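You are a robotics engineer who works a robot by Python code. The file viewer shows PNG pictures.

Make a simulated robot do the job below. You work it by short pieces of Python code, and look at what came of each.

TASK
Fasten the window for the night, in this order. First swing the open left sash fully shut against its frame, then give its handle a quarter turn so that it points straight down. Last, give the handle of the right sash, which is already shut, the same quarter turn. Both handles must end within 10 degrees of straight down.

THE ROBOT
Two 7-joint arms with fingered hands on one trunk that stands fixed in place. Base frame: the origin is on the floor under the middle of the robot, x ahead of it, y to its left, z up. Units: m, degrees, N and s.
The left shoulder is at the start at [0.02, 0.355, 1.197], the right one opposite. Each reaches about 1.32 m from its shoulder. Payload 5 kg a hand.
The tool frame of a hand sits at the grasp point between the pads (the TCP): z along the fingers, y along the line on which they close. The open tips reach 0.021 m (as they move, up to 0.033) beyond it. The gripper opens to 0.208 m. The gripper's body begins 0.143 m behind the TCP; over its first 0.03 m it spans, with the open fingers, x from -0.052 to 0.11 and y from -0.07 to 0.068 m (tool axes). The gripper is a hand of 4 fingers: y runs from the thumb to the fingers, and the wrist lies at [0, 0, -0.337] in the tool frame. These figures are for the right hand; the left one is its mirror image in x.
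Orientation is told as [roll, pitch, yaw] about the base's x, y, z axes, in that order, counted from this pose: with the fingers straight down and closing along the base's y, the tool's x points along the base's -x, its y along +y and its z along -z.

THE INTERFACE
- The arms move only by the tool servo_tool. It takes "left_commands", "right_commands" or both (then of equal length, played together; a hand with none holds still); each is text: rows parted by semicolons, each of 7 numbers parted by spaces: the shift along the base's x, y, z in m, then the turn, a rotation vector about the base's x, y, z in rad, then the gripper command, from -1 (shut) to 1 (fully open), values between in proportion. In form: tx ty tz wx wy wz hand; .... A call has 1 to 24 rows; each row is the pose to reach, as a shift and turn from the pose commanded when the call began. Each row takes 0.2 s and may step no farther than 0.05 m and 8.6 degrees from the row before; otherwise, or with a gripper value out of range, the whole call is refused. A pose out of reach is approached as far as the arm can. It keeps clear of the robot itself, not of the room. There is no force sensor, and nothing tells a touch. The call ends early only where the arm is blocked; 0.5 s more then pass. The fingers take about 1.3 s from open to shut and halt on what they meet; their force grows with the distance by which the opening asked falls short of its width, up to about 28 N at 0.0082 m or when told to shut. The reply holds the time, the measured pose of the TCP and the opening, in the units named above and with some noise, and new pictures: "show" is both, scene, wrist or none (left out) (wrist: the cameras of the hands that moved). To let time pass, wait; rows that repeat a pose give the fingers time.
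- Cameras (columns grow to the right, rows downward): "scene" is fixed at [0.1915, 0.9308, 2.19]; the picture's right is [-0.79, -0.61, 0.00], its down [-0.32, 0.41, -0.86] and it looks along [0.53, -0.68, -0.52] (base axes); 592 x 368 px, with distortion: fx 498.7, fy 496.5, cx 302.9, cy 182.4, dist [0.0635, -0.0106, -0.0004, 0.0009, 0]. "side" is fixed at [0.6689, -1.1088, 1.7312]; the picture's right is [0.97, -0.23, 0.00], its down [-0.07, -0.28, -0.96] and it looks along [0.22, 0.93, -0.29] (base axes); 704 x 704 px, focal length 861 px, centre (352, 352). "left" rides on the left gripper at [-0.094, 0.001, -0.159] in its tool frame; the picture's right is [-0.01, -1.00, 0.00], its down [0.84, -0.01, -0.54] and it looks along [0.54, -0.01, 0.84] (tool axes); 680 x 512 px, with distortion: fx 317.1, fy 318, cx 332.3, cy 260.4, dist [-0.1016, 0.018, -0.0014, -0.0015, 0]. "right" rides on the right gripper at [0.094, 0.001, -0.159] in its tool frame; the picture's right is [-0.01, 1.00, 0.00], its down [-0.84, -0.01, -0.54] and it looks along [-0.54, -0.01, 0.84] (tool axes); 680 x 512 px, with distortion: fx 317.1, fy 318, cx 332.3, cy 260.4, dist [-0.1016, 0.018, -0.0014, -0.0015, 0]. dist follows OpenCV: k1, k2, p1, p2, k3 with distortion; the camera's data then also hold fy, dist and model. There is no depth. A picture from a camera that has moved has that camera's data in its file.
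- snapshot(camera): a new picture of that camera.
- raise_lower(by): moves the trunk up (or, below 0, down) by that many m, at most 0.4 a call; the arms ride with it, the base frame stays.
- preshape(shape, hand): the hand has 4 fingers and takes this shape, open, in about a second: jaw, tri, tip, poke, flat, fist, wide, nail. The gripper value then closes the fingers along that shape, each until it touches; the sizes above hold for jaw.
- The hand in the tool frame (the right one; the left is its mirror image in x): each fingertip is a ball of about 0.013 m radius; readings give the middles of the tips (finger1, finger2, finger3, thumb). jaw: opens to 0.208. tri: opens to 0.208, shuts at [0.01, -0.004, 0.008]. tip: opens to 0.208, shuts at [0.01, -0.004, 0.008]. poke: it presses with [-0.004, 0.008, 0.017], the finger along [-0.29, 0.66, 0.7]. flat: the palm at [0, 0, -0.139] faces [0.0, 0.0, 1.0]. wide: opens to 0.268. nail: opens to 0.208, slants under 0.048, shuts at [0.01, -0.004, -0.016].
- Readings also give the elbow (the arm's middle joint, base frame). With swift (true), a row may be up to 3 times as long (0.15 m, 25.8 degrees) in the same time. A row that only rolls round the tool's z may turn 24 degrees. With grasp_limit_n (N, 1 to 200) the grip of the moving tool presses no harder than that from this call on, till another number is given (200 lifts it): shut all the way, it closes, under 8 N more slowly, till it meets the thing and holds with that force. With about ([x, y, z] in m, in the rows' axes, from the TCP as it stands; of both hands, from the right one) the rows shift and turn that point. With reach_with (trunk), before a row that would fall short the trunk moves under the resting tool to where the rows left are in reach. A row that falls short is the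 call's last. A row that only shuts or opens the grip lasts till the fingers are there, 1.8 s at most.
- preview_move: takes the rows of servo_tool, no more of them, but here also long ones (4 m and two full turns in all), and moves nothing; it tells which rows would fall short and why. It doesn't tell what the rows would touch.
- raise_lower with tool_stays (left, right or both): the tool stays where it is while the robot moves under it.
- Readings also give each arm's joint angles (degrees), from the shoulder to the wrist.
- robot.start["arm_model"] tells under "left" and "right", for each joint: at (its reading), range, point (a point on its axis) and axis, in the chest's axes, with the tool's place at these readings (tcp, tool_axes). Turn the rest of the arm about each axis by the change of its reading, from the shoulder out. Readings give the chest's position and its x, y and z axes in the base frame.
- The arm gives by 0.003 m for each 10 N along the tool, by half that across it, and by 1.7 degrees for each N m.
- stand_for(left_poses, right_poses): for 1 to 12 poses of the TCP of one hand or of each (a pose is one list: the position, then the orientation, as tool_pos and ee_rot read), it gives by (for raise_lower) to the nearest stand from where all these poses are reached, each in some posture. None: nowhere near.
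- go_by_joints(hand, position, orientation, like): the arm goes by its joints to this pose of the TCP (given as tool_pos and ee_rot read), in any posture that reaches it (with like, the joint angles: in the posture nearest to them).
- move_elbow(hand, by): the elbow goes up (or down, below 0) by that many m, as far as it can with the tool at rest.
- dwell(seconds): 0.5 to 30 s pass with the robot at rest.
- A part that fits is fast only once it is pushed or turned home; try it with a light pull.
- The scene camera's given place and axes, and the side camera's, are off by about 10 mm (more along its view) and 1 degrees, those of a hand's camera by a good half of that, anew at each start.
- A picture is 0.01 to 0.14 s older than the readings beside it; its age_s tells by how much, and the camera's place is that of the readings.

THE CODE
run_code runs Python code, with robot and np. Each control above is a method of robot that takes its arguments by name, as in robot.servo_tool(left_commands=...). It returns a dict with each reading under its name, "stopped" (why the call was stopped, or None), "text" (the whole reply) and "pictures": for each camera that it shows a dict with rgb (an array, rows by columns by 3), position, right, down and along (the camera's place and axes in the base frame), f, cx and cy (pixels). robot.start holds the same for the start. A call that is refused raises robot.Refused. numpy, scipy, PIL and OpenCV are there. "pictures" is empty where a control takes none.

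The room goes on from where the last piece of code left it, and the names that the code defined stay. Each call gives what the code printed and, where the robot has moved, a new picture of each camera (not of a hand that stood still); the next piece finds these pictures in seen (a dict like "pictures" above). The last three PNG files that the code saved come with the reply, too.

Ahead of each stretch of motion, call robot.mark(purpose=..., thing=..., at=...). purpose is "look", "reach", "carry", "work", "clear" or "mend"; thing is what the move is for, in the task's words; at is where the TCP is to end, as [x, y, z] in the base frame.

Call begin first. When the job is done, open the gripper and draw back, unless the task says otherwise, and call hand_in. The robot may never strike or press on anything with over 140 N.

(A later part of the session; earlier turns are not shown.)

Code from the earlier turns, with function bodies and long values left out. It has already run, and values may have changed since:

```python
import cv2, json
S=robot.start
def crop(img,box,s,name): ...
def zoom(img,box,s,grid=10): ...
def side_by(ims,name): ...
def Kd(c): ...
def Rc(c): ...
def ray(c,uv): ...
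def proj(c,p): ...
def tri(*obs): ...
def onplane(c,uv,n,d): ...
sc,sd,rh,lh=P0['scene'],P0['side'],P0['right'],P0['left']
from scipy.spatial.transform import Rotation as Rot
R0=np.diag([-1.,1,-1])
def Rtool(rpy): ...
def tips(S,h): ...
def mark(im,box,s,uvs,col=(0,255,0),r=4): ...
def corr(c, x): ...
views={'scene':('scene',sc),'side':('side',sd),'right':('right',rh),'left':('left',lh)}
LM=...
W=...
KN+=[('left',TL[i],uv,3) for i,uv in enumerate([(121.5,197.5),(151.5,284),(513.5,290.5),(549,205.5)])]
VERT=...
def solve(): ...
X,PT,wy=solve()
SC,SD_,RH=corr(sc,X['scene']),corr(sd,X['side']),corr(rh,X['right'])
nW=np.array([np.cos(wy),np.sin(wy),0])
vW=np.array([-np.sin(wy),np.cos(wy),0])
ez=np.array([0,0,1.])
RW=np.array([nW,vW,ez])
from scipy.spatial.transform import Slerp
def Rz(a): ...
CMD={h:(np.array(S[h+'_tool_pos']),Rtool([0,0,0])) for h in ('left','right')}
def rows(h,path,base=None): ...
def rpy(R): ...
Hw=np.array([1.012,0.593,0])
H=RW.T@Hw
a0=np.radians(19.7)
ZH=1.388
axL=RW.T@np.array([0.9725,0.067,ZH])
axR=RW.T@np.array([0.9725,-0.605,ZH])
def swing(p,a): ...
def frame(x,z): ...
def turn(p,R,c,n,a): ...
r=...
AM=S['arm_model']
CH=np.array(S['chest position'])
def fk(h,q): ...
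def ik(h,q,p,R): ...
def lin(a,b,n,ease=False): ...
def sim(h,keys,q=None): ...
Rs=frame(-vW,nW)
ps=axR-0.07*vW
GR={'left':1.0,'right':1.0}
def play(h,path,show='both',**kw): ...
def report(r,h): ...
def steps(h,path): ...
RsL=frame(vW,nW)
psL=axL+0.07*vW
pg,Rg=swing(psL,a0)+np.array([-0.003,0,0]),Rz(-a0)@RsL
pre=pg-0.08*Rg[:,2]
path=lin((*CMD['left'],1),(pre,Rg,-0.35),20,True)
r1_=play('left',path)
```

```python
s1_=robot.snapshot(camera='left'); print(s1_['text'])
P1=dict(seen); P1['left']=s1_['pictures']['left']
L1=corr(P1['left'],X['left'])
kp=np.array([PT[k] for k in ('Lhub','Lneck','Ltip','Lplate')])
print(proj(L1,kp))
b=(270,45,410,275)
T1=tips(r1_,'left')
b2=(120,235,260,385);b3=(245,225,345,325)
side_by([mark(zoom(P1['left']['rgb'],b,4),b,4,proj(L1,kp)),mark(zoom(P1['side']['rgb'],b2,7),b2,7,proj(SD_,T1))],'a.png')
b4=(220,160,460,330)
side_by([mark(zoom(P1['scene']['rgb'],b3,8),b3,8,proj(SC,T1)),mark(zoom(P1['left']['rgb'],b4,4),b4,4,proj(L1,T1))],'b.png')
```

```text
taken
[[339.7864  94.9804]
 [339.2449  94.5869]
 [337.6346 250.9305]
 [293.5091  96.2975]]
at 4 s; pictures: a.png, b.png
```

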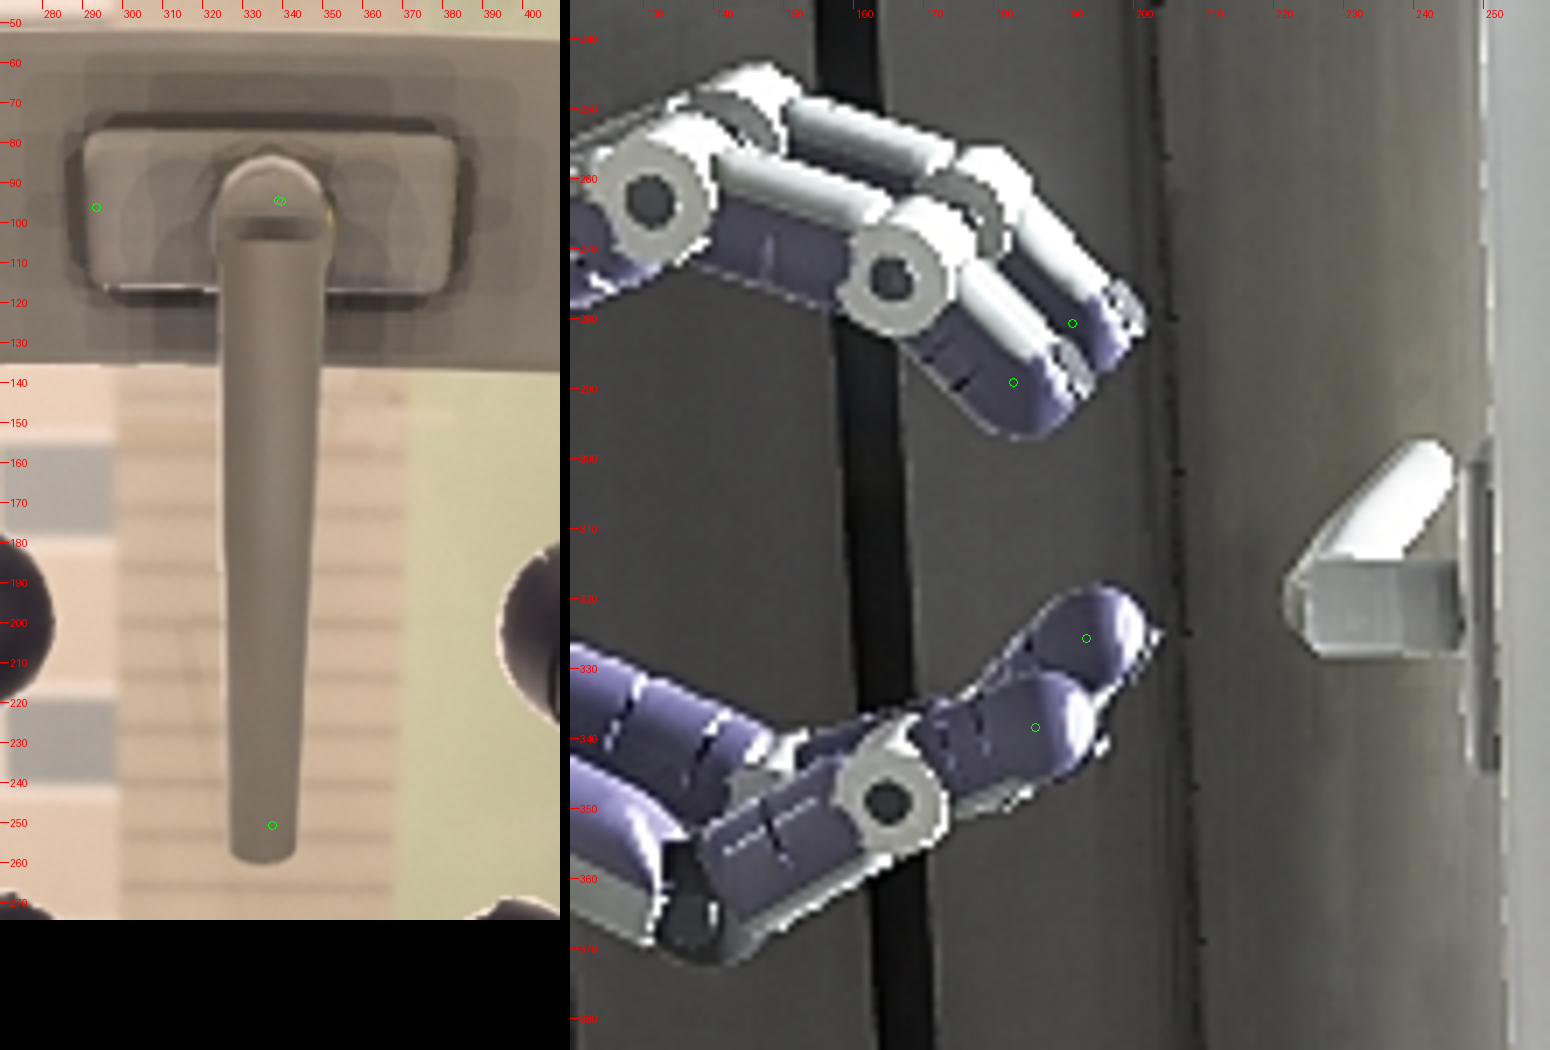

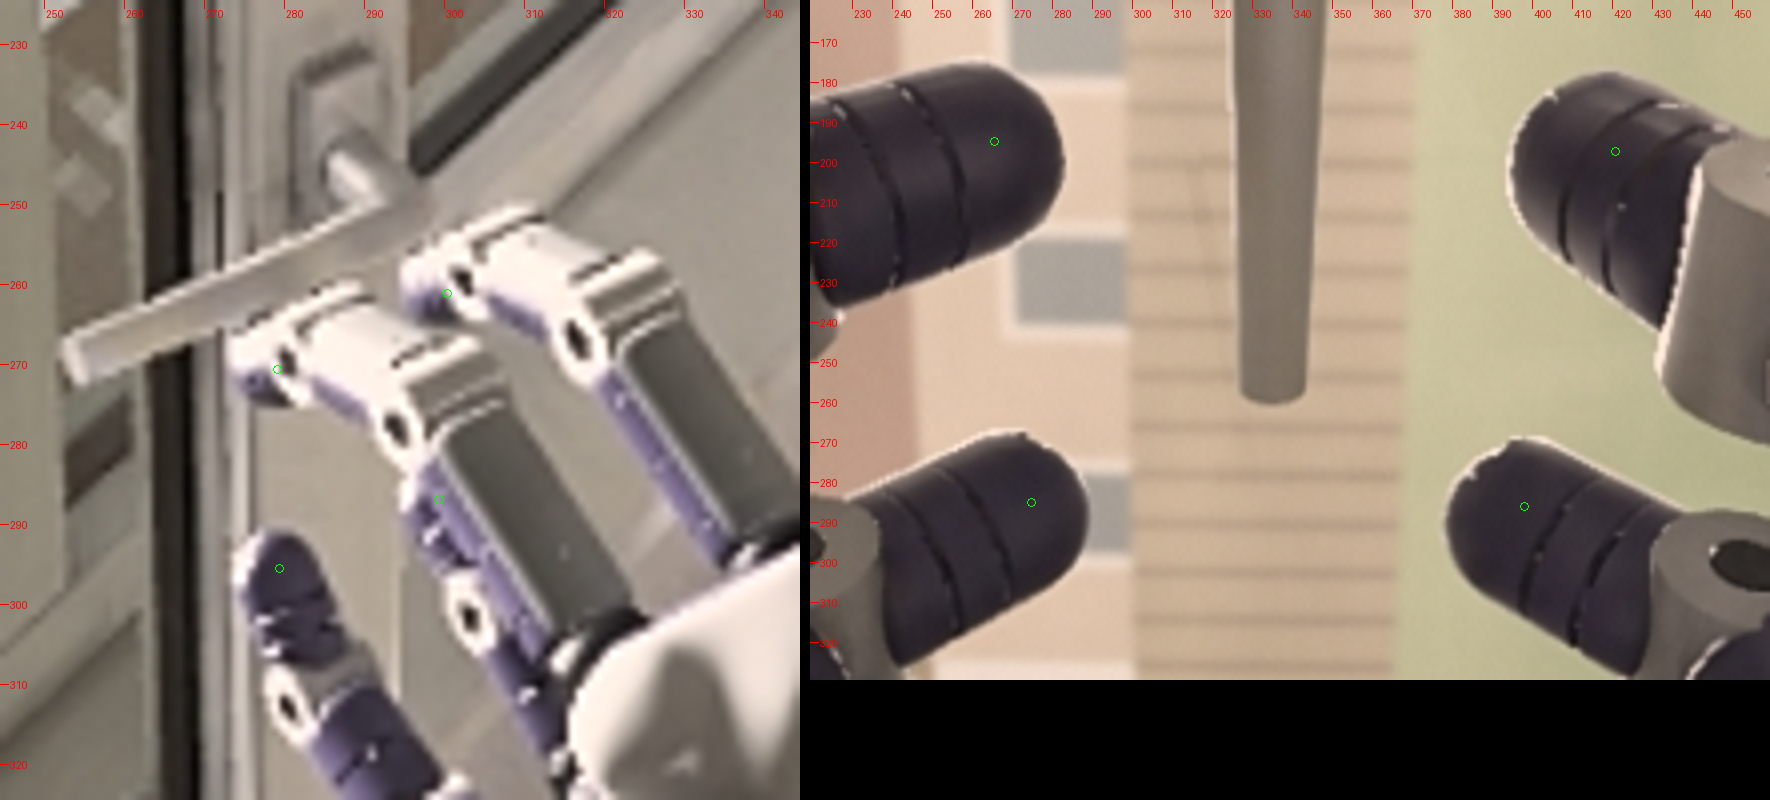

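```python
views['left1']=('left',P1['left'])
LM['Lhub']['left1']=(337,95.5); LM['Lneck']['left1']=(336,97); LM['Ltip']['left1']=(335,257); LM['Lplate']['left1']=(290.5,96.5)
KN+=[('left1',T1[i],uv,2.5) for i,uv in enumerate([(256.5,200.5),(268.5,288),(399,290),(419,202.5)])]
KN+=[('side',T1[0],(183.5,288.5),1.2),('side',T1[3],(185.8,338.3),1.2),('side',T1[2],(193.7,326),1.2),('scene',T1[2],(279.3,296),1.2)]
g=cv2.cvtColor(P1['left']['rgb'],cv2.COLOR_RGB2GRAY)
def edge_row(g,x,y0,y1):
    col=g[y0:y1,x-2:x+3].astype(float).mean(1); d=np.abs(np.diff(col)); i=d.argmax(); lo=max(i-2,0); w=d[lo:i+3]
    return y0+.5+(np.arange(lo,lo+len(w))*w).sum()/w.sum()
e=[(20,edge_row(g,20,130,155)),(260,edge_row(g,260,125,145)),(540,edge_row(g,540,135,155))]; print(e)
VERT+=[('left1',np.array([*e[0],*e[2]]))]
X,PT,wy=solve()
SC,SD_,RH=corr(sc,X['scene']),corr(sd,X['side']),corr(rh,X['right']); L1=corr(P1['left'],X['left'])
nW=np.array([np.cos(wy),np.sin(wy),0]); vW=np.array([-np.sin(wy),np.cos(wy),0]); RW=np.array([nW,vW,ez])
RS=Rz(-a0)@RW.T  # open sash axes as columns
for k in ('Lhub','Lneck','Ltip','Lplate','corner'): print(k,RS.T@PT[k])
for k in W: print(k,RW@PT[k])
print('R sash corner',RW@tri((SC,(345.5,218.5)),(RH,(253,307.5)))[0])
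print('R mullion foot',RW@tri((SC,(337,219)),(RH,(265,314)))[0])
```

```text
[(20, np.float64(142.81607142857143)), (260, np.float64(135.60054844606947)), (540, np.float64(143.5904255319149))]
scene [0.0091 0.0044 0.0047] [-0.5281  0.3015 -1.0016]
side [ 0.0015 -0.0006  0.0046] [-0.3748  0.468  -0.2632]
right [0.0002 0.0017 0.0018] [-0.948  -0.3882  0.0081]
left [ 0.0001 -0.0055  0.0132] [-0.4376 -0.2125 -0.2065]
wall yaw 4.283961085942079 0.18177997278438277 cost 26.7885478367103 268
A [ 0.4599 -0.1761  0.8816] [0.0014 0.0021 0.0037] [[-0.1, -0.0], [-0.2, 0.1], [-0.1, -0.2]]
B [0.4523 0.1313 0.8826] [0.0013 0.002  0.0029] [[0.0, 0.0], [0.0, 0.3], [0.2, 0.0]]
C [0.76   0.1553 0.8795] [0.0015 0.0034 0.0035] [[0.1, 0.3], [-0.1, 0.1]]
D [ 0.7638 -0.1573  0.8819] [0.0023 0.0023 0.0044] [[-0.0, -0.1], [-0.1, -0.1]]
Lhub [0.7808 0.1692 1.3888] [0.0022 0.0013 0.0011] [[1.0, 0.5], [0.5, -0.4], [0.0, 0.0]]
Lneck [0.8125 0.1644 1.389 ] [0.0021 0.0013 0.0011] [[0.3, 0.4], [0.2, -0.8], [0.2, -0.0]]
Ltip [0.8169 0.2876 1.3884] [0.0024 0.0015 0.0012] [[-0.9, 0.4], [-0.5, -0.5], [0.1, -0.4]]
Lplate [0.8151 0.1638 1.4227] [0.0021 0.0013 0.0012] [[0.7, 0.2], [0.3, -0.3], [0.1, 0.1]]
corner [0.8166 0.128  0.9923] [0.0023 0.0031 0.0033] [[-0.2, -0.0], [0.4, -0.5], [-0.4, -1.6]]
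mulL [1.029  0.1249 1.0024] [0.0029 0.0041 0.0037] [[-0.3, 0.6], [0.1, -0.8], [-1.9, -0.7]]
mulR [1.0353 0.0771 1.0009] [0.0029 0.0035 0.0035] [[-0.4, -0.5], [-0.2, 0.2], [0.0, -0.0]]
Rhub [ 1.0119 -0.5305  1.39  ] [0.0039 0.0053 0.0031] [[-0.4, -0.6], [-0.1, 0.1]]
Rneck [ 1.046  -0.528   1.3847] [0.0036 0.003  0.0021] [[0.3, 0.8], [-0.0, 0.1], [0.0, 0.6]]
Rtip [ 1.0243 -0.6532  1.3877] [0.0043 0.0051 0.0033] [[-0.1, -0.2], [-0.0, 0.0]]
Rplate [ 1.0502 -0.5282  1.4203] [0.004  0.0051 0.0027] [[0.1, 0.2], [0.0, -0.0]]
Lhub [0.7078 0.3707 1.3888]
Lneck [0.7396 0.3744 1.389 ]
Ltip [0.711  0.4944 1.3884]
Lplate [0.7422 0.3746 1.4227]
corner [0.7532 0.3405 0.9923]
Lhub [0.7913 0.1104 1.3888]
Lneck [0.8226 0.1032 1.389 ]
Ltip [0.8361 0.2258 1.3884]
Lplate [0.825  0.1025 1.4227]
corner [0.8239 0.0667 0.9923]
mulL [1.0355 0.0477 1.0024]
mulR [ 1.0382 -0.0005  1.0009]
Rhub [ 0.9694 -0.6046  1.39  ]
Rneck [ 1.0036 -0.6047  1.3847]
Rtip [ 0.9727 -0.7279  1.3877]
Rplate [ 1.0078 -0.6052  1.4203]
R sash corner [ 1.0132 -0.5718  0.9932]
R mullion foot [ 1.034  -0.5382  1.0019]
at 4 s; pictures: none, as the robot has not moved
```

```python
ZH=1.3887
axLo=RS@np.array([0.709,0.373,ZH])
Rg=frame(RS[:,1],RS[:,0])
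pg=axLo+0.075*RS[:,1]-0.005*RS[:,0]+np.array([0,0,-0.0007])
path=lin((*CMD['left'],-0.35),(pg,Rg,-0.42),5,True)+[(pg,Rg,-1)]
print(pg,steps('left',path))
robot.mark(purpose='reach',thing='handle of the left sash',at=pg.tolist())
r2_=play('left',path)
```

```text
[0.7978 0.2447 1.388 ] (np.float64(0.018212408981652498), np.float64(0.010093173692708486))
t 8.2 stopped None pos [0.7972 0.2446 1.3884] wall [0.8132 0.1844 1.3884] err(wall) mm [-0.6 -0.1  0.4] rot err [ 0.1   0.28 -0.08]
width 0.0137 tips [[-0.0289, 0.018, 0.008], [0.0285, 0.0201, 0.0082], [0.0283, -0.018, 0.0084], [-0.0293, -0.0186, 0.0079]] q [134.5, 55.1, -114.7, 128.7, -156.0, 51.8, -84.7] elbow [0.2588, 0.754, 1.408] chest [0.0002, -0.0, 1.1962]
at 8 s; pictures: scene, left, side
```

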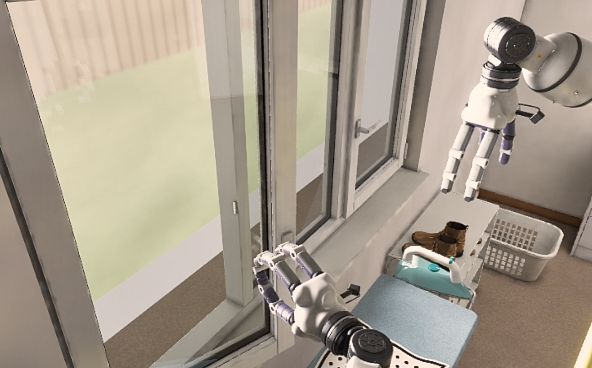

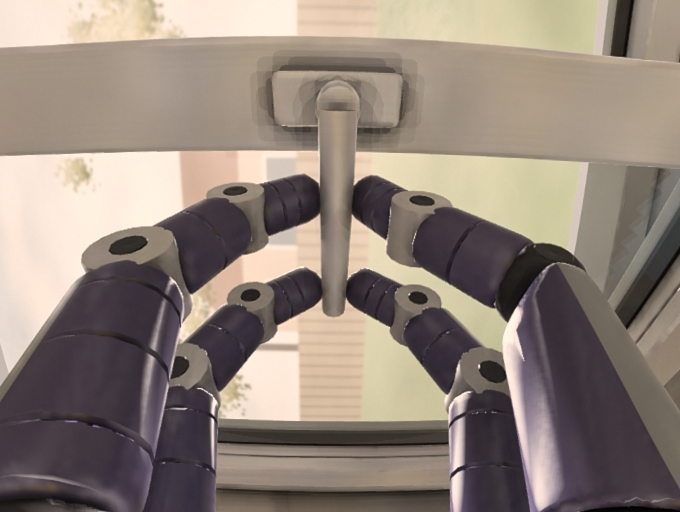

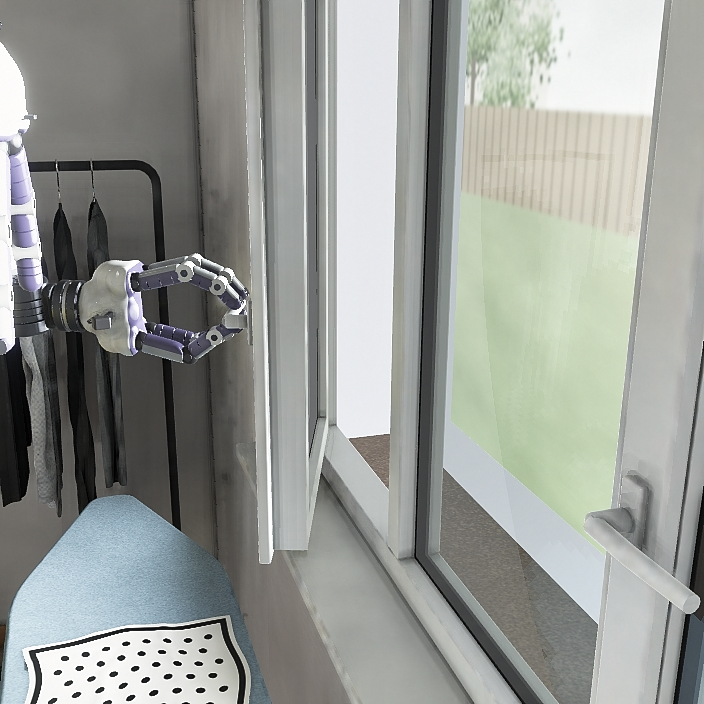

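```python
H=RW.T@np.array([1.0150,0.595,0])
pgL,RgL=CMD['left']
def sw(a): return (*turn(pgL,RgL,H,ez,np.radians(a)),-1)
angs=[0.8,2.4,4.6,7,9.4,11.8,14,15.9,17.4,18.4,19.1,19.5,19.8]
path=[sw(a) for a in angs]
print(steps('left',path),RW@path[-1][0])
robot.mark(purpose='work',thing='left sash',at=path[-1][0].tolist())
r3_=play('left',path)
P3=dict(seen)
```

```text
(np.float64(0.01914901629341929), np.float64(2.4000000000000012)) [0.9648 0.1406 1.388 ]
t 11.3 stopped None pos [0.9514 0.2132 1.3869] wall [0.9647 0.1415 1.3869] err(wall) mm [-0.1  1.  -1.1] rot err [0.1  0.3  0.12]
width 0.014 tips [[-0.0286, 0.0178, 0.0067], [0.0286, 0.018, 0.007], [0.0292, -0.0172, 0.0071], [-0.029, -0.0167, 0.0074]] q [127.1, 31.8, -114.2, 106.3, -154.3, 69.7, -79.2] elbow [0.387, 0.5956, 1.4557] chest [-0.0001, -0.0003, 1.1959]
at 11 s; pictures: scene, left, side
```

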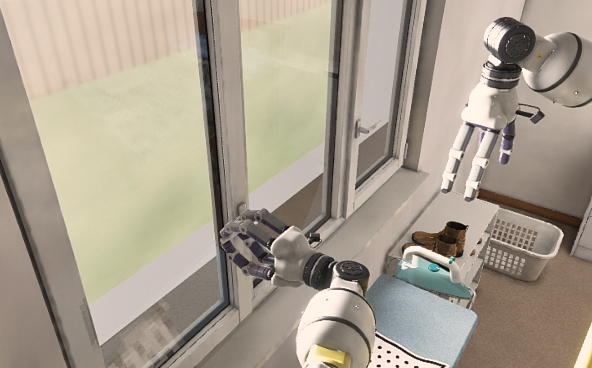

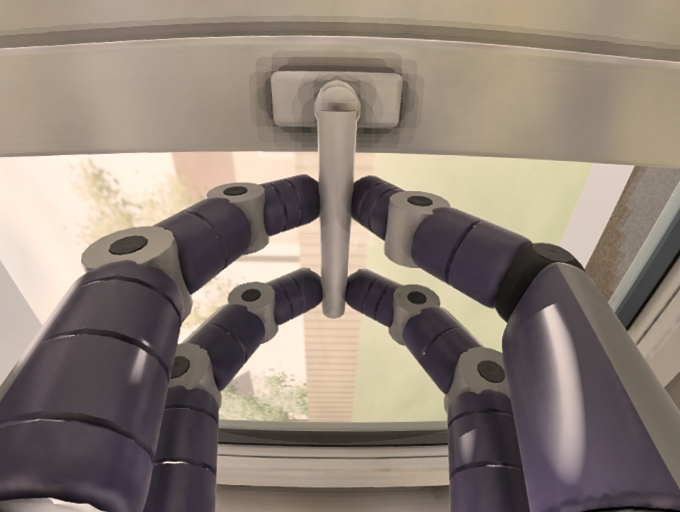

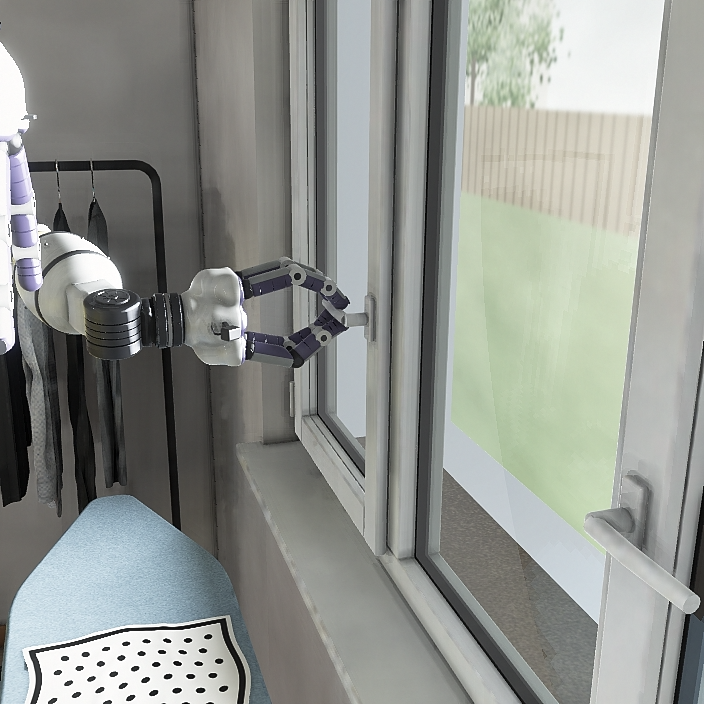

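```python
b=(280,400,430,590); b2=(215,270,275,340)
side_by([zoom(P3['side']['rgb'],(350,510,420,580),11),zoom(P3['side']['rgb'],(275,360,335,460),8),zoom(P3['scene']['rgb'],b2,8)],'a.png')
side_by([zoom(P3['side']['rgb'],(310,280,400,355),10),zoom(P3['left']['rgb'],(250,0,430,200),4)],'b.png')
```

```text
at 11 s; pictures: a.png, b.png
```

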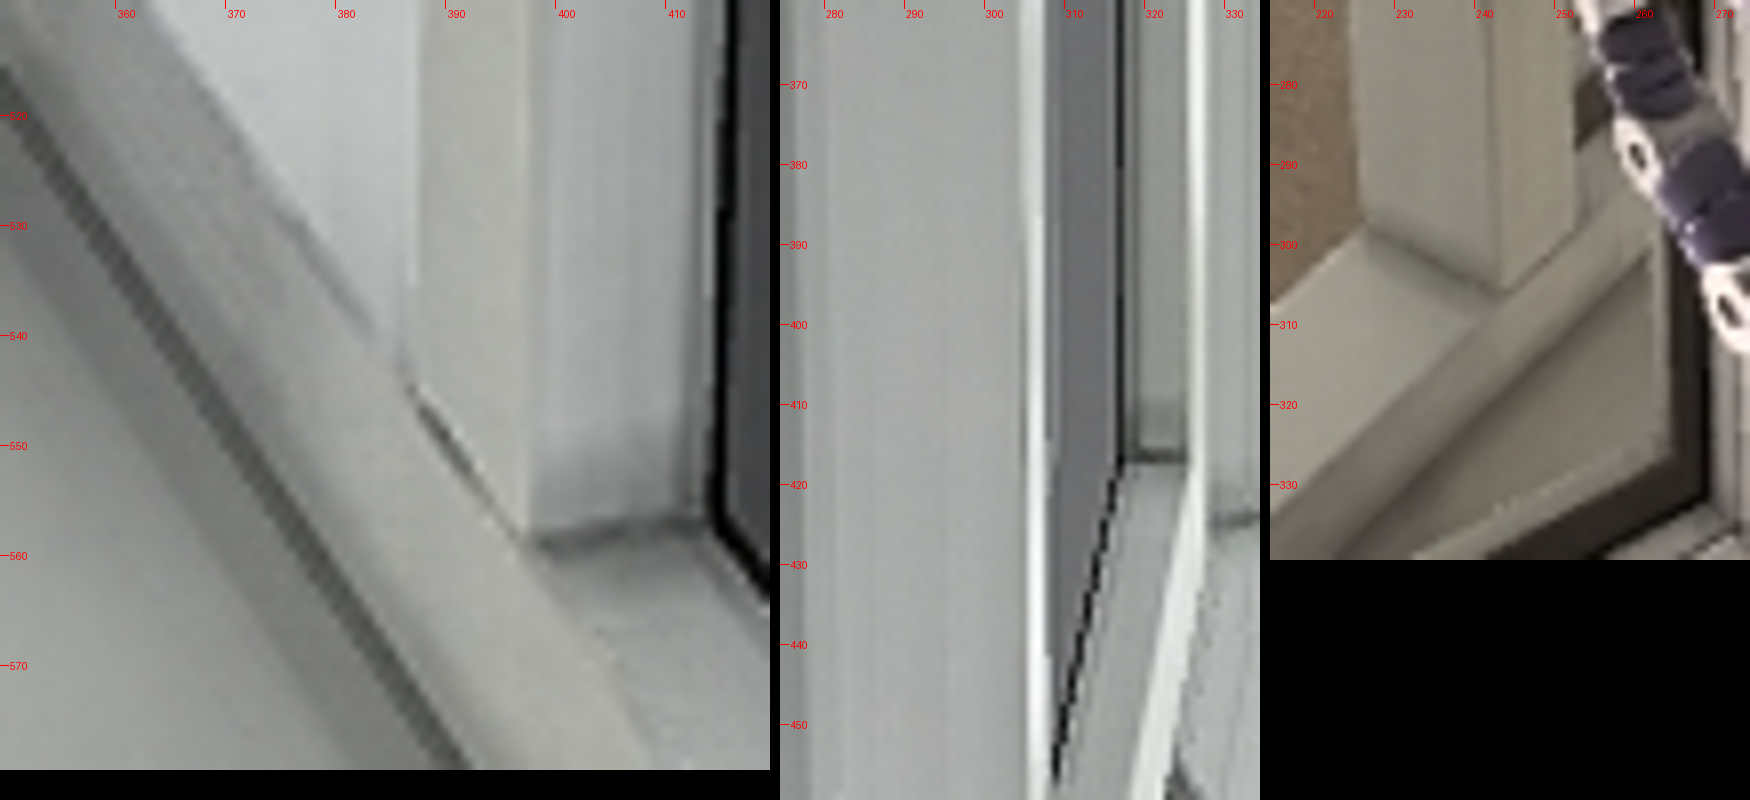

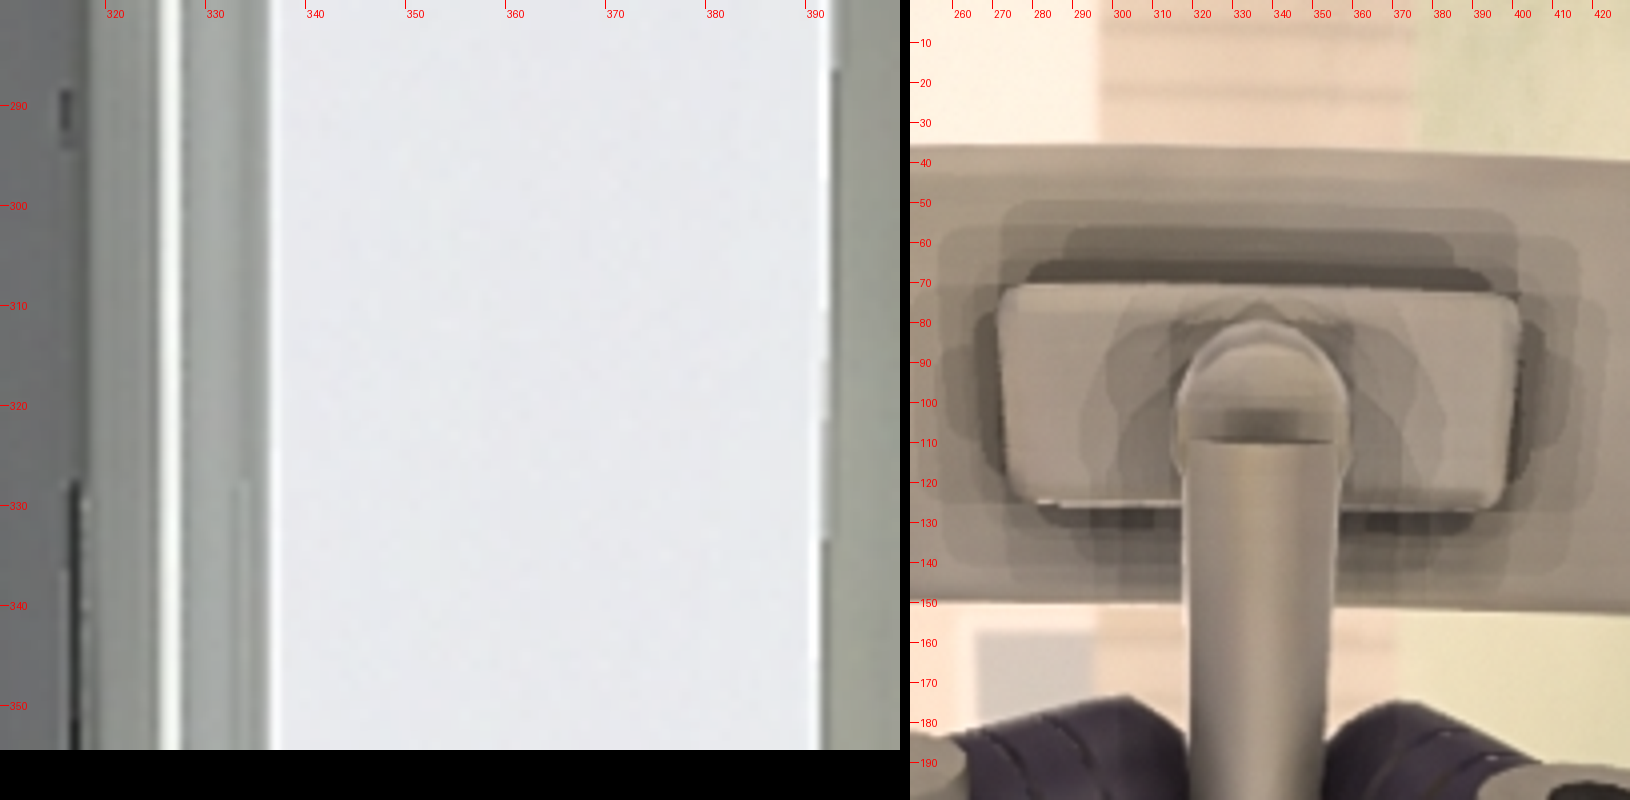

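```python
P2=P3; P3=dict(seen)
side_by([zoom(P3['side']['rgb'],(350,510,420,580),11),zoom(P3['side']['rgb'],(275,360,335,460),8),zoom(P3['scene']['rgb'],b2,8)],'a.png')
side_by([zoom(P3['side']['rgb'],(310,280,400,355),10),zoom(P3['left']['rgb'],(250,0,430,200),4)],'b.png')
```

```text
at 11 s; pictures: a.png, b.png
```

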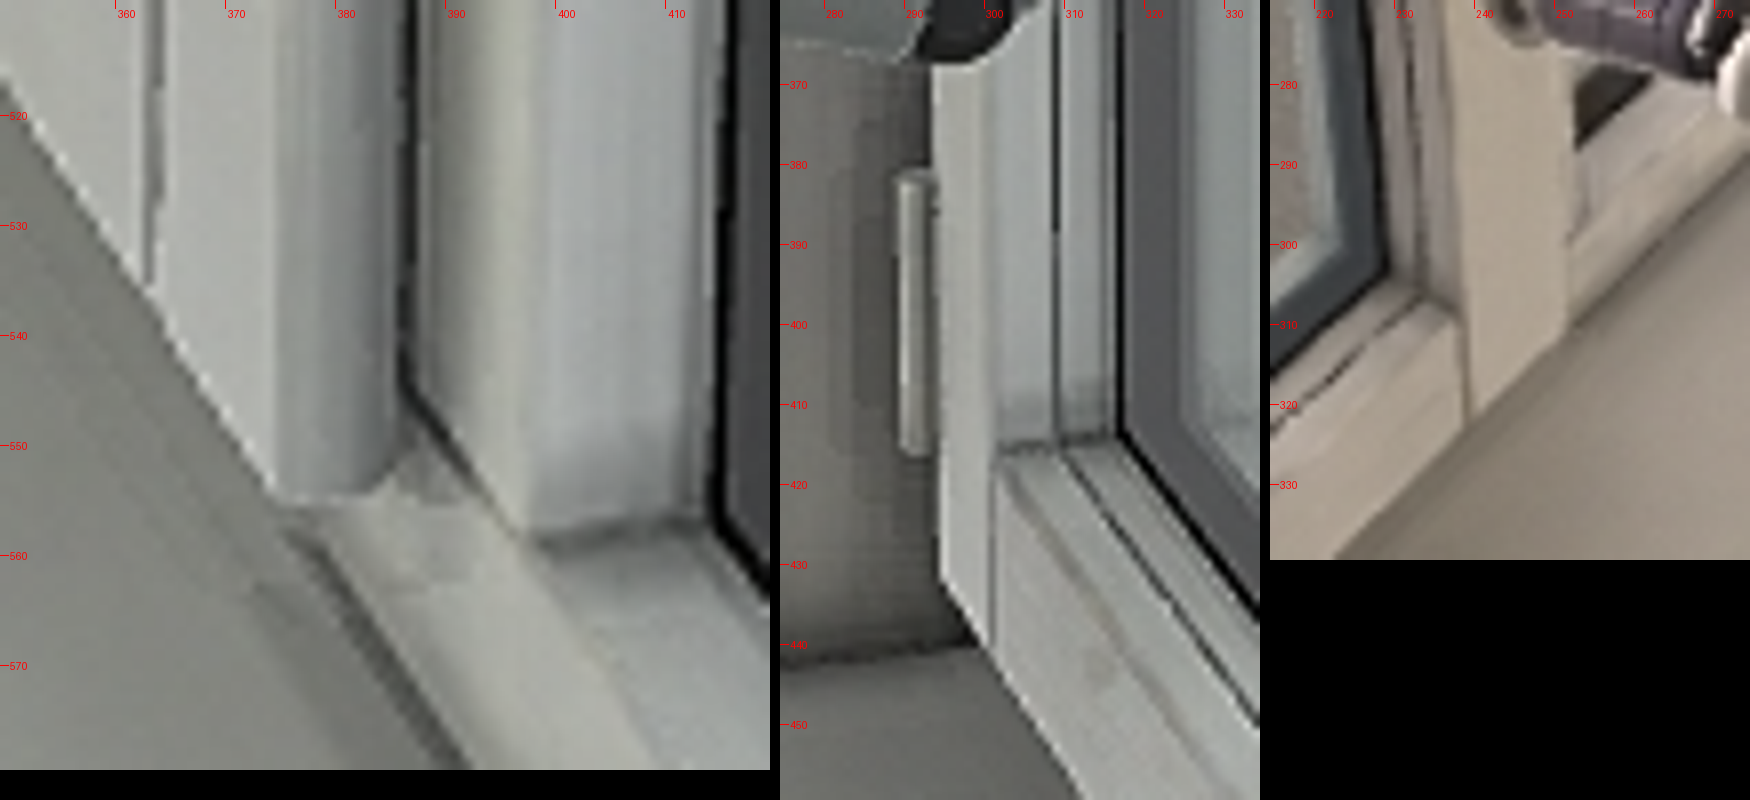

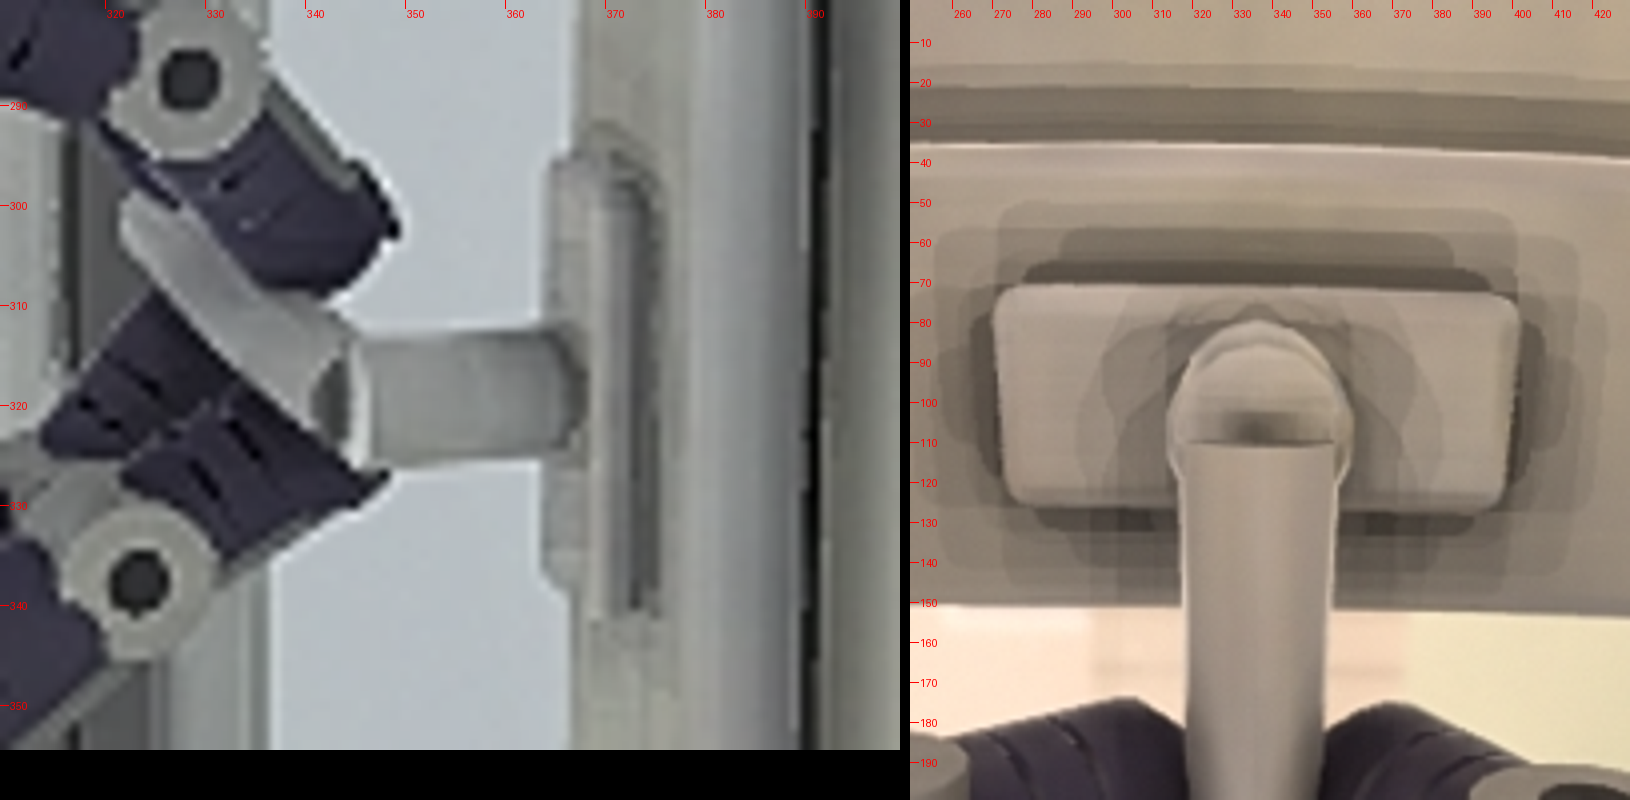

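```python
print('near',RW@onplane(SD_,(374.5,555),ez,0.9928),'far',RW@onplane(SD_,(294.5,432),ez,0.9928),'mid',RW@onplane(SD_,(363,537),ez,0.9928))
print('tri corner',RW@tri((SD_,(374.5,555)),(SC,(251.5,311.5)))[0])
print('lip back',RW@onplane(SD_,(385.5,553),ez,0.9928))
print('frame face',RW@onplane(SD_,(398,558.5),ez,1.0015),RW@onplane(SD_,(386,544),ez,1.0015))
print('scene L',RW@onplane(SC,(251.5,311.5),ez,0.9928),RW@onplane(SC,(239,322.5),ez,0.9928),'scene R',RW@onplane(SC,(345.5,218.5),ez,0.9928),RW@onplane(SC,(353,211),ez,0.9928))
L3=corr(P3['left'],X['left'])
print('neck',RW@tri((SD_,(365,318.7)),(L3,(336,99)))[0],'hub',RW@tri((SD_,(343.5,319.7)),(L3,(336.5,105)))[0])
print('hinge',RW@onplane(SD_,(291.3,400),vW,0.597))
ax=turn(axLo,np.eye(3),H,ez,np.radians(19.8))[0]; print('axis pred',RW@ax)
```

```text
near [1.01   0.033  0.9928] far [1.0127 0.5838 0.9928] mid [1.0107 0.0948 0.9928]
tri corner [1.0108 0.0386 0.9886]
lip back [1.0295 0.0336 0.9928]
frame face [ 1.0378 -0.0024  1.0015] [1.035  0.0467 1.0015]
scene L [1.0065 0.0422 0.9928] [1.0096 0.0995 0.9928] scene R [ 1.0127 -0.5716  0.9928] [ 1.0137 -0.6363  0.9928]
neck [0.9999 0.0659 1.3878] hub [0.9649 0.065  1.3885]
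hinge [1.0096 0.597  1.0644]
axis pred [0.9699 0.0656 1.3887]
at 11 s; pictures: none, as the robot has not moved
```

```python
pL,RL=CMD['left']
path=[(pL+nW*d,RL,-1) for d in (0.003,0.006)]
robot.mark(purpose='work',thing='left sash',at=path[-1][0].tolist())
r4_=play('left',path)
P4=r4_['pictures']; print(P4.keys())
sdn=robot.snapshot(camera='side')['pictures']['side']
side_by([zoom(P3['side']['rgb'],(350,510,420,580),11),zoom(sdn['rgb'],(350,510,420,580),11)],'a.png')
side_by([zoom(P3['side']['rgb'],(310,280,400,355),9),zoom(sdn['rgb'],(310,280,400,355),9)],'b.png')
```

```text
t 12.1 stopped None pos [0.9534 0.2113 1.3874] wall [0.9665 0.1395 1.3874] err(wall) mm [-4.3 -1.1 -0.6] rot err [0.1  0.4  0.02]
width 0.0141 tips [[-0.0286, 0.0178, 0.0067], [0.0286, 0.018, 0.007], [0.0283, -0.0188, 0.0064], [-0.029, -0.0167, 0.0074]] q [127.0, 31.6, -114.2, 105.8, -154.2, 69.5, -79.4] elbow [0.3896, 0.5952, 1.455] chest [-0.0003, -0.0004, 1.1962]
dict_keys(['scene', 'left'])
at 12 s; pictures: scene, side, a.png, b.png
```

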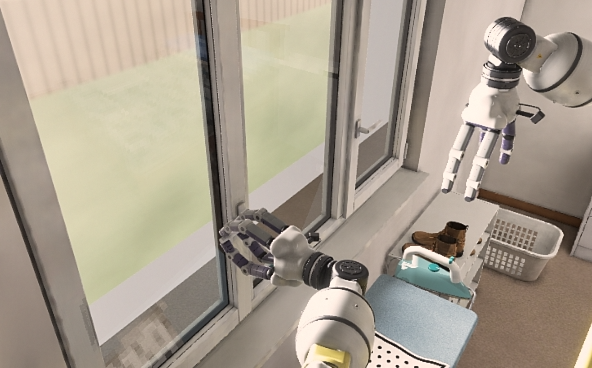

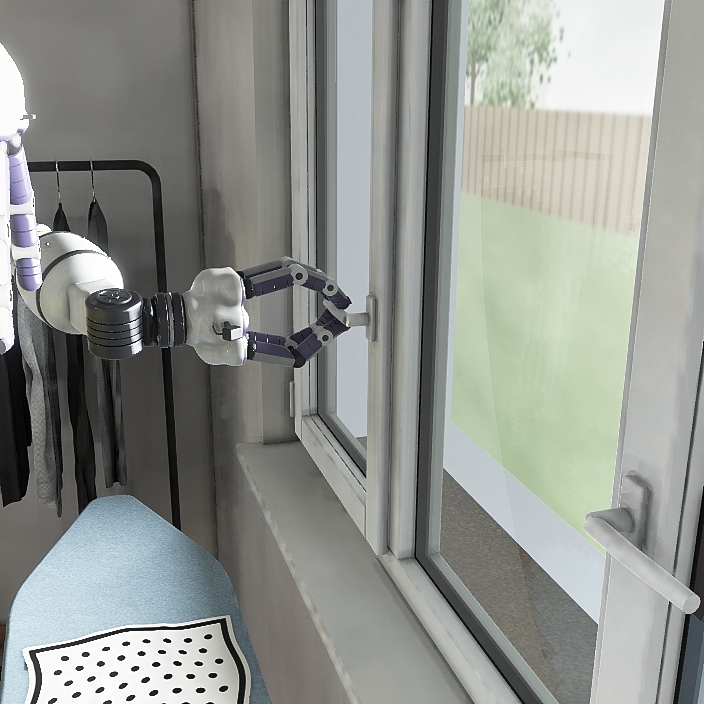

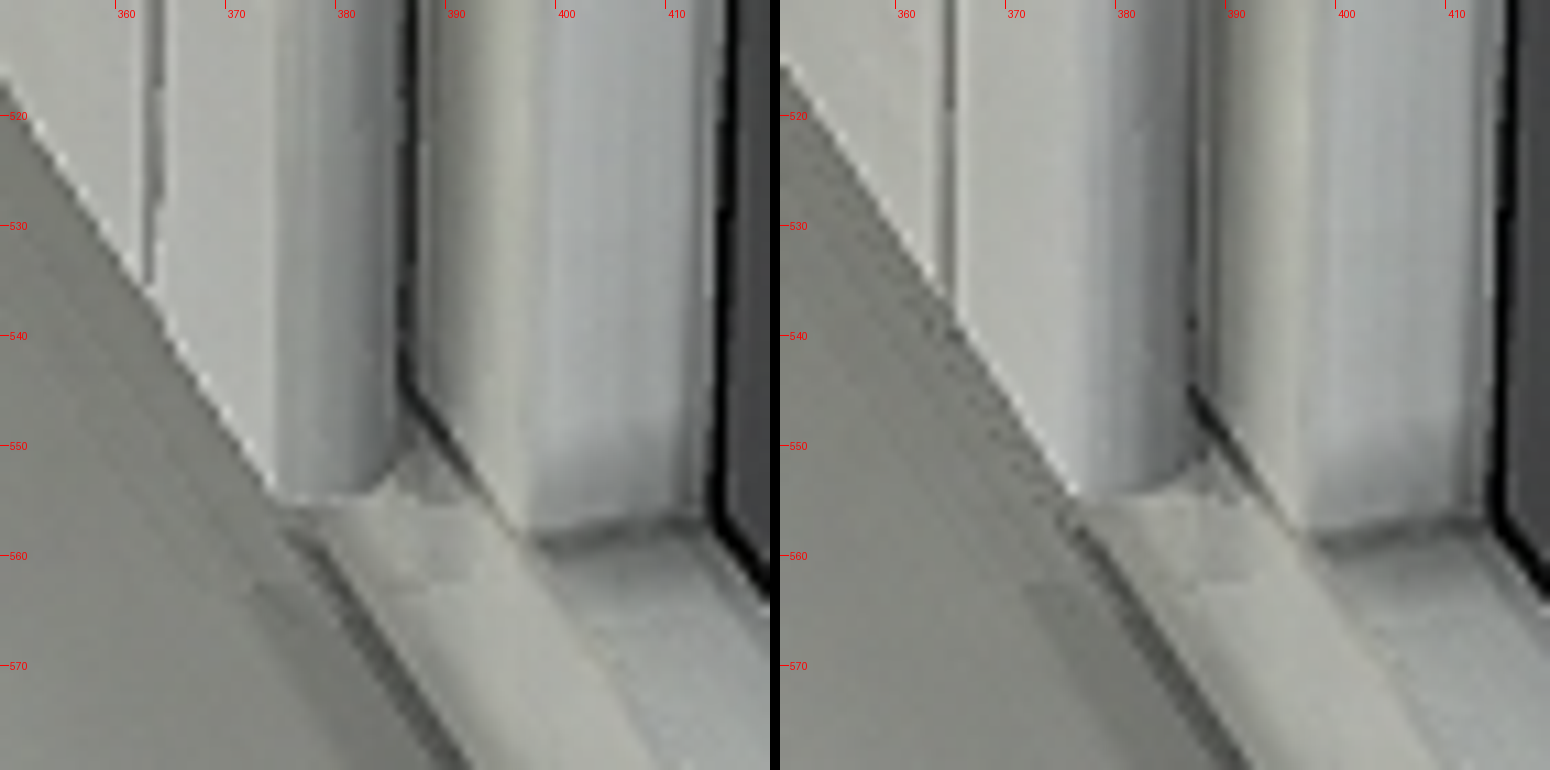

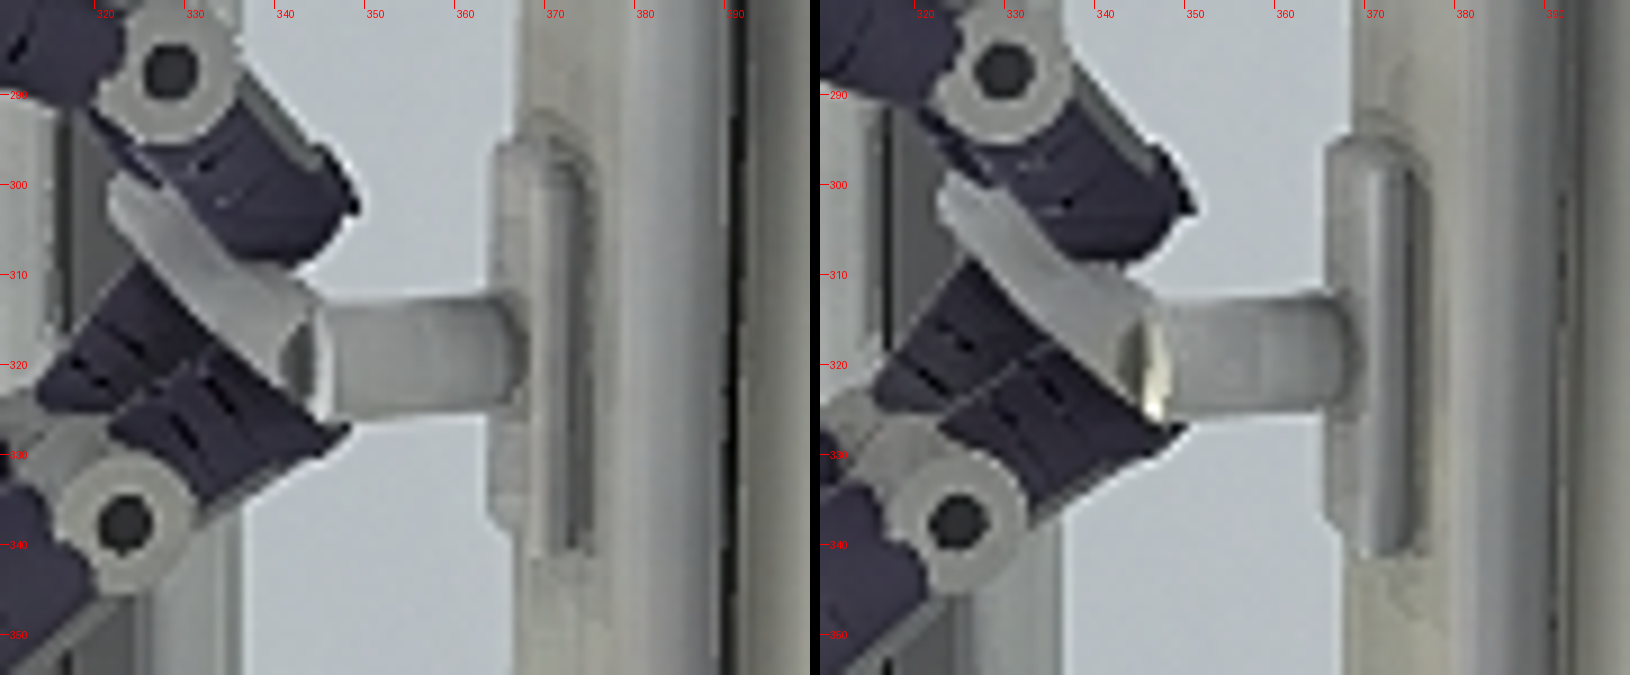

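```python
axL=RW.T@np.array([0.972,0.0657,1.3886])
pL,RL=CMD['left']
angs=[3,8,15,23,31,39,47,55,63,71,78,84,88,90.5]
path=[(*turn(pL,RL,axL,nW,-np.radians(a)),-1) for a in angs]
pv=robot.preview_move(left_commands=rows('left',path)); print(steps('left',path),pv['text'])
if pv['text'].startswith('every row'):
    robot.mark(purpose='work',thing='handle of the left sash',at=path[-1][0].tolist())
    r5_=play('left',path)
```

```text
(np.float64(0.010447759936272047), np.float64(8.000000000000016)) every row is in reach
left fingertips at the last pose, as now bent (base frame): [[0.969, 0.155, 1.343], [0.969, 0.155, 1.285], [0.971, 0.119, 1.286], [0.971, 0.12, 1.344]]
t 15.3 stopped None pos [0.9738 0.152  1.3173] wall [0.9824 0.0788 1.3173] err(wall) mm [11.7 14.4  3.6] rot err [ 2.17 -0.4   0.12]
width 0.0103 tips [[-0.029, 0.0112, 0.0047], [0.0292, 0.028, 0.011], [0.0288, 0.0055, -0.0026], [-0.0293, -0.0076, 0.0048]] q [110.8, 27.8, -102.2, 103.0, -164.4, 76.8, 4.5] elbow [0.4605, 0.5625, 1.3547] chest [0.0013, 0.0009, 1.1965]
at 15 s; pictures: scene, left, side
```

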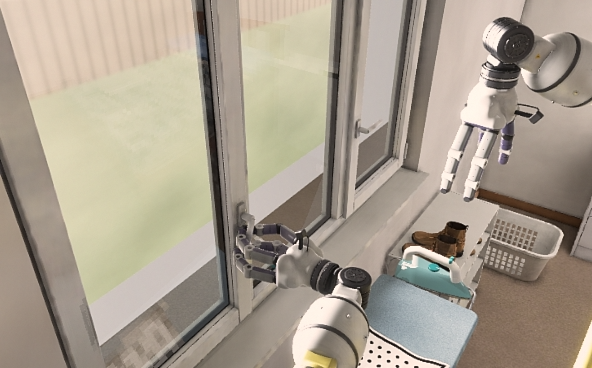

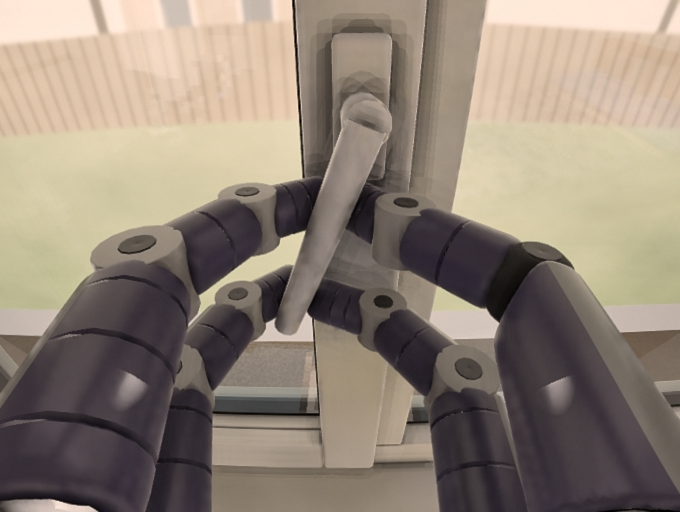

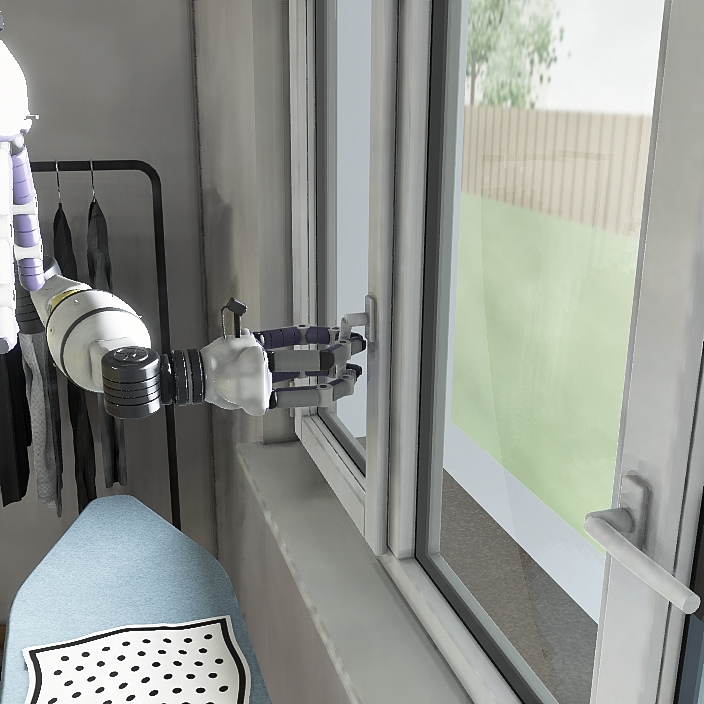

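```python
P5=dict(seen); print(r5_['text'])
side_by([zoom(sdn['rgb'],(350,510,420,580),11),zoom(P5['side']['rgb'],(350,510,420,580),11)],'a.png')
side_by([zoom(P5['side']['rgb'],(300,285,400,420),7),zoom(P5['left']['rgb'],(230,20,440,350),3)],'b.png')
L5=corr(P5['left'],X['left'])
a=RW@onplane(L5,(366,116),nW,0.968); b=RW@onplane(L5,(286,328),nW,0.973); print(a,b,np.degrees(np.arctan2(b[1]-a[1],a[2]-b[2])),np.linalg.norm(a-b))
print(RW@fk('left',r5_['left_joint angles'])[0], RW@CMD['left'][0]); print(tips(r5_,'left')@RW.T)
zoom(P5['scene']['rgb'],(215,190,315,300),8).save('c.png')
```

```text
time_s: 15.3
left_tool_pos: [0.9738, 0.152, 1.3173]
left_ee_rot: [100.1, -88.3, -95.7]
left_gripper_width: 0.0103
left_shape: jaw
left_fingertips: [[-0.029, 0.0112, 0.0047], [0.0292, 0.028, 0.011], [0.0288, 0.0055, -0.0026], [-0.0293, -0.0076, 0.0048]]
left_joint angles: [110.8, 27.8, -102.2, 103.0, -164.4, 76.8, 4.5]
left_elbow: [0.4605, 0.5625, 1.3547]
right_tool_pos: [0.5177, -0.2423, 1.5362]
right_ee_rot: [-0.1, 0.0, 0.0]
right_gripper_width: 0.2078
right_shape: jaw
right_fingertips: [[0.0287, 0.1167, 0.0086], [-0.0293, 0.1163, 0.0095], [-0.0291, -0.1162, 0.0092], [0.0288, -0.1174, 0.0077]]
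right_joint angles: [159.6, 22.2, -119.2, 69.9, -31.9, 115.2, 134.1]
right_elbow: [0.206, -0.5139, 1.6426]
left joints allow a turn about the tool's z of: [220.0, -160.0]
trunk travel left (down, up): [-0.575, 0.046]
chest position: [0.0013, 0.0009, 1.1965]
chest axes: [[1.0, 0.0004, -0.0018], [-0.0004, 1.0, -0.0017], [0.0018, 0.0017, 1.0]]
[0.968  0.0664 1.3912] [0.973  0.1086 1.2756] 20.073341889201224 0.12308997783023605
[0.9813 0.0783 1.32  ] [0.9708 0.0644 1.3137]
[[0.987  0.0892 1.3466]
 [0.9935 0.1077 1.289 ]
 [0.98   0.0852 1.2887]
 [0.9871 0.0704 1.3464]]
at 15 s; pictures: a.png, b.png, c.png
```

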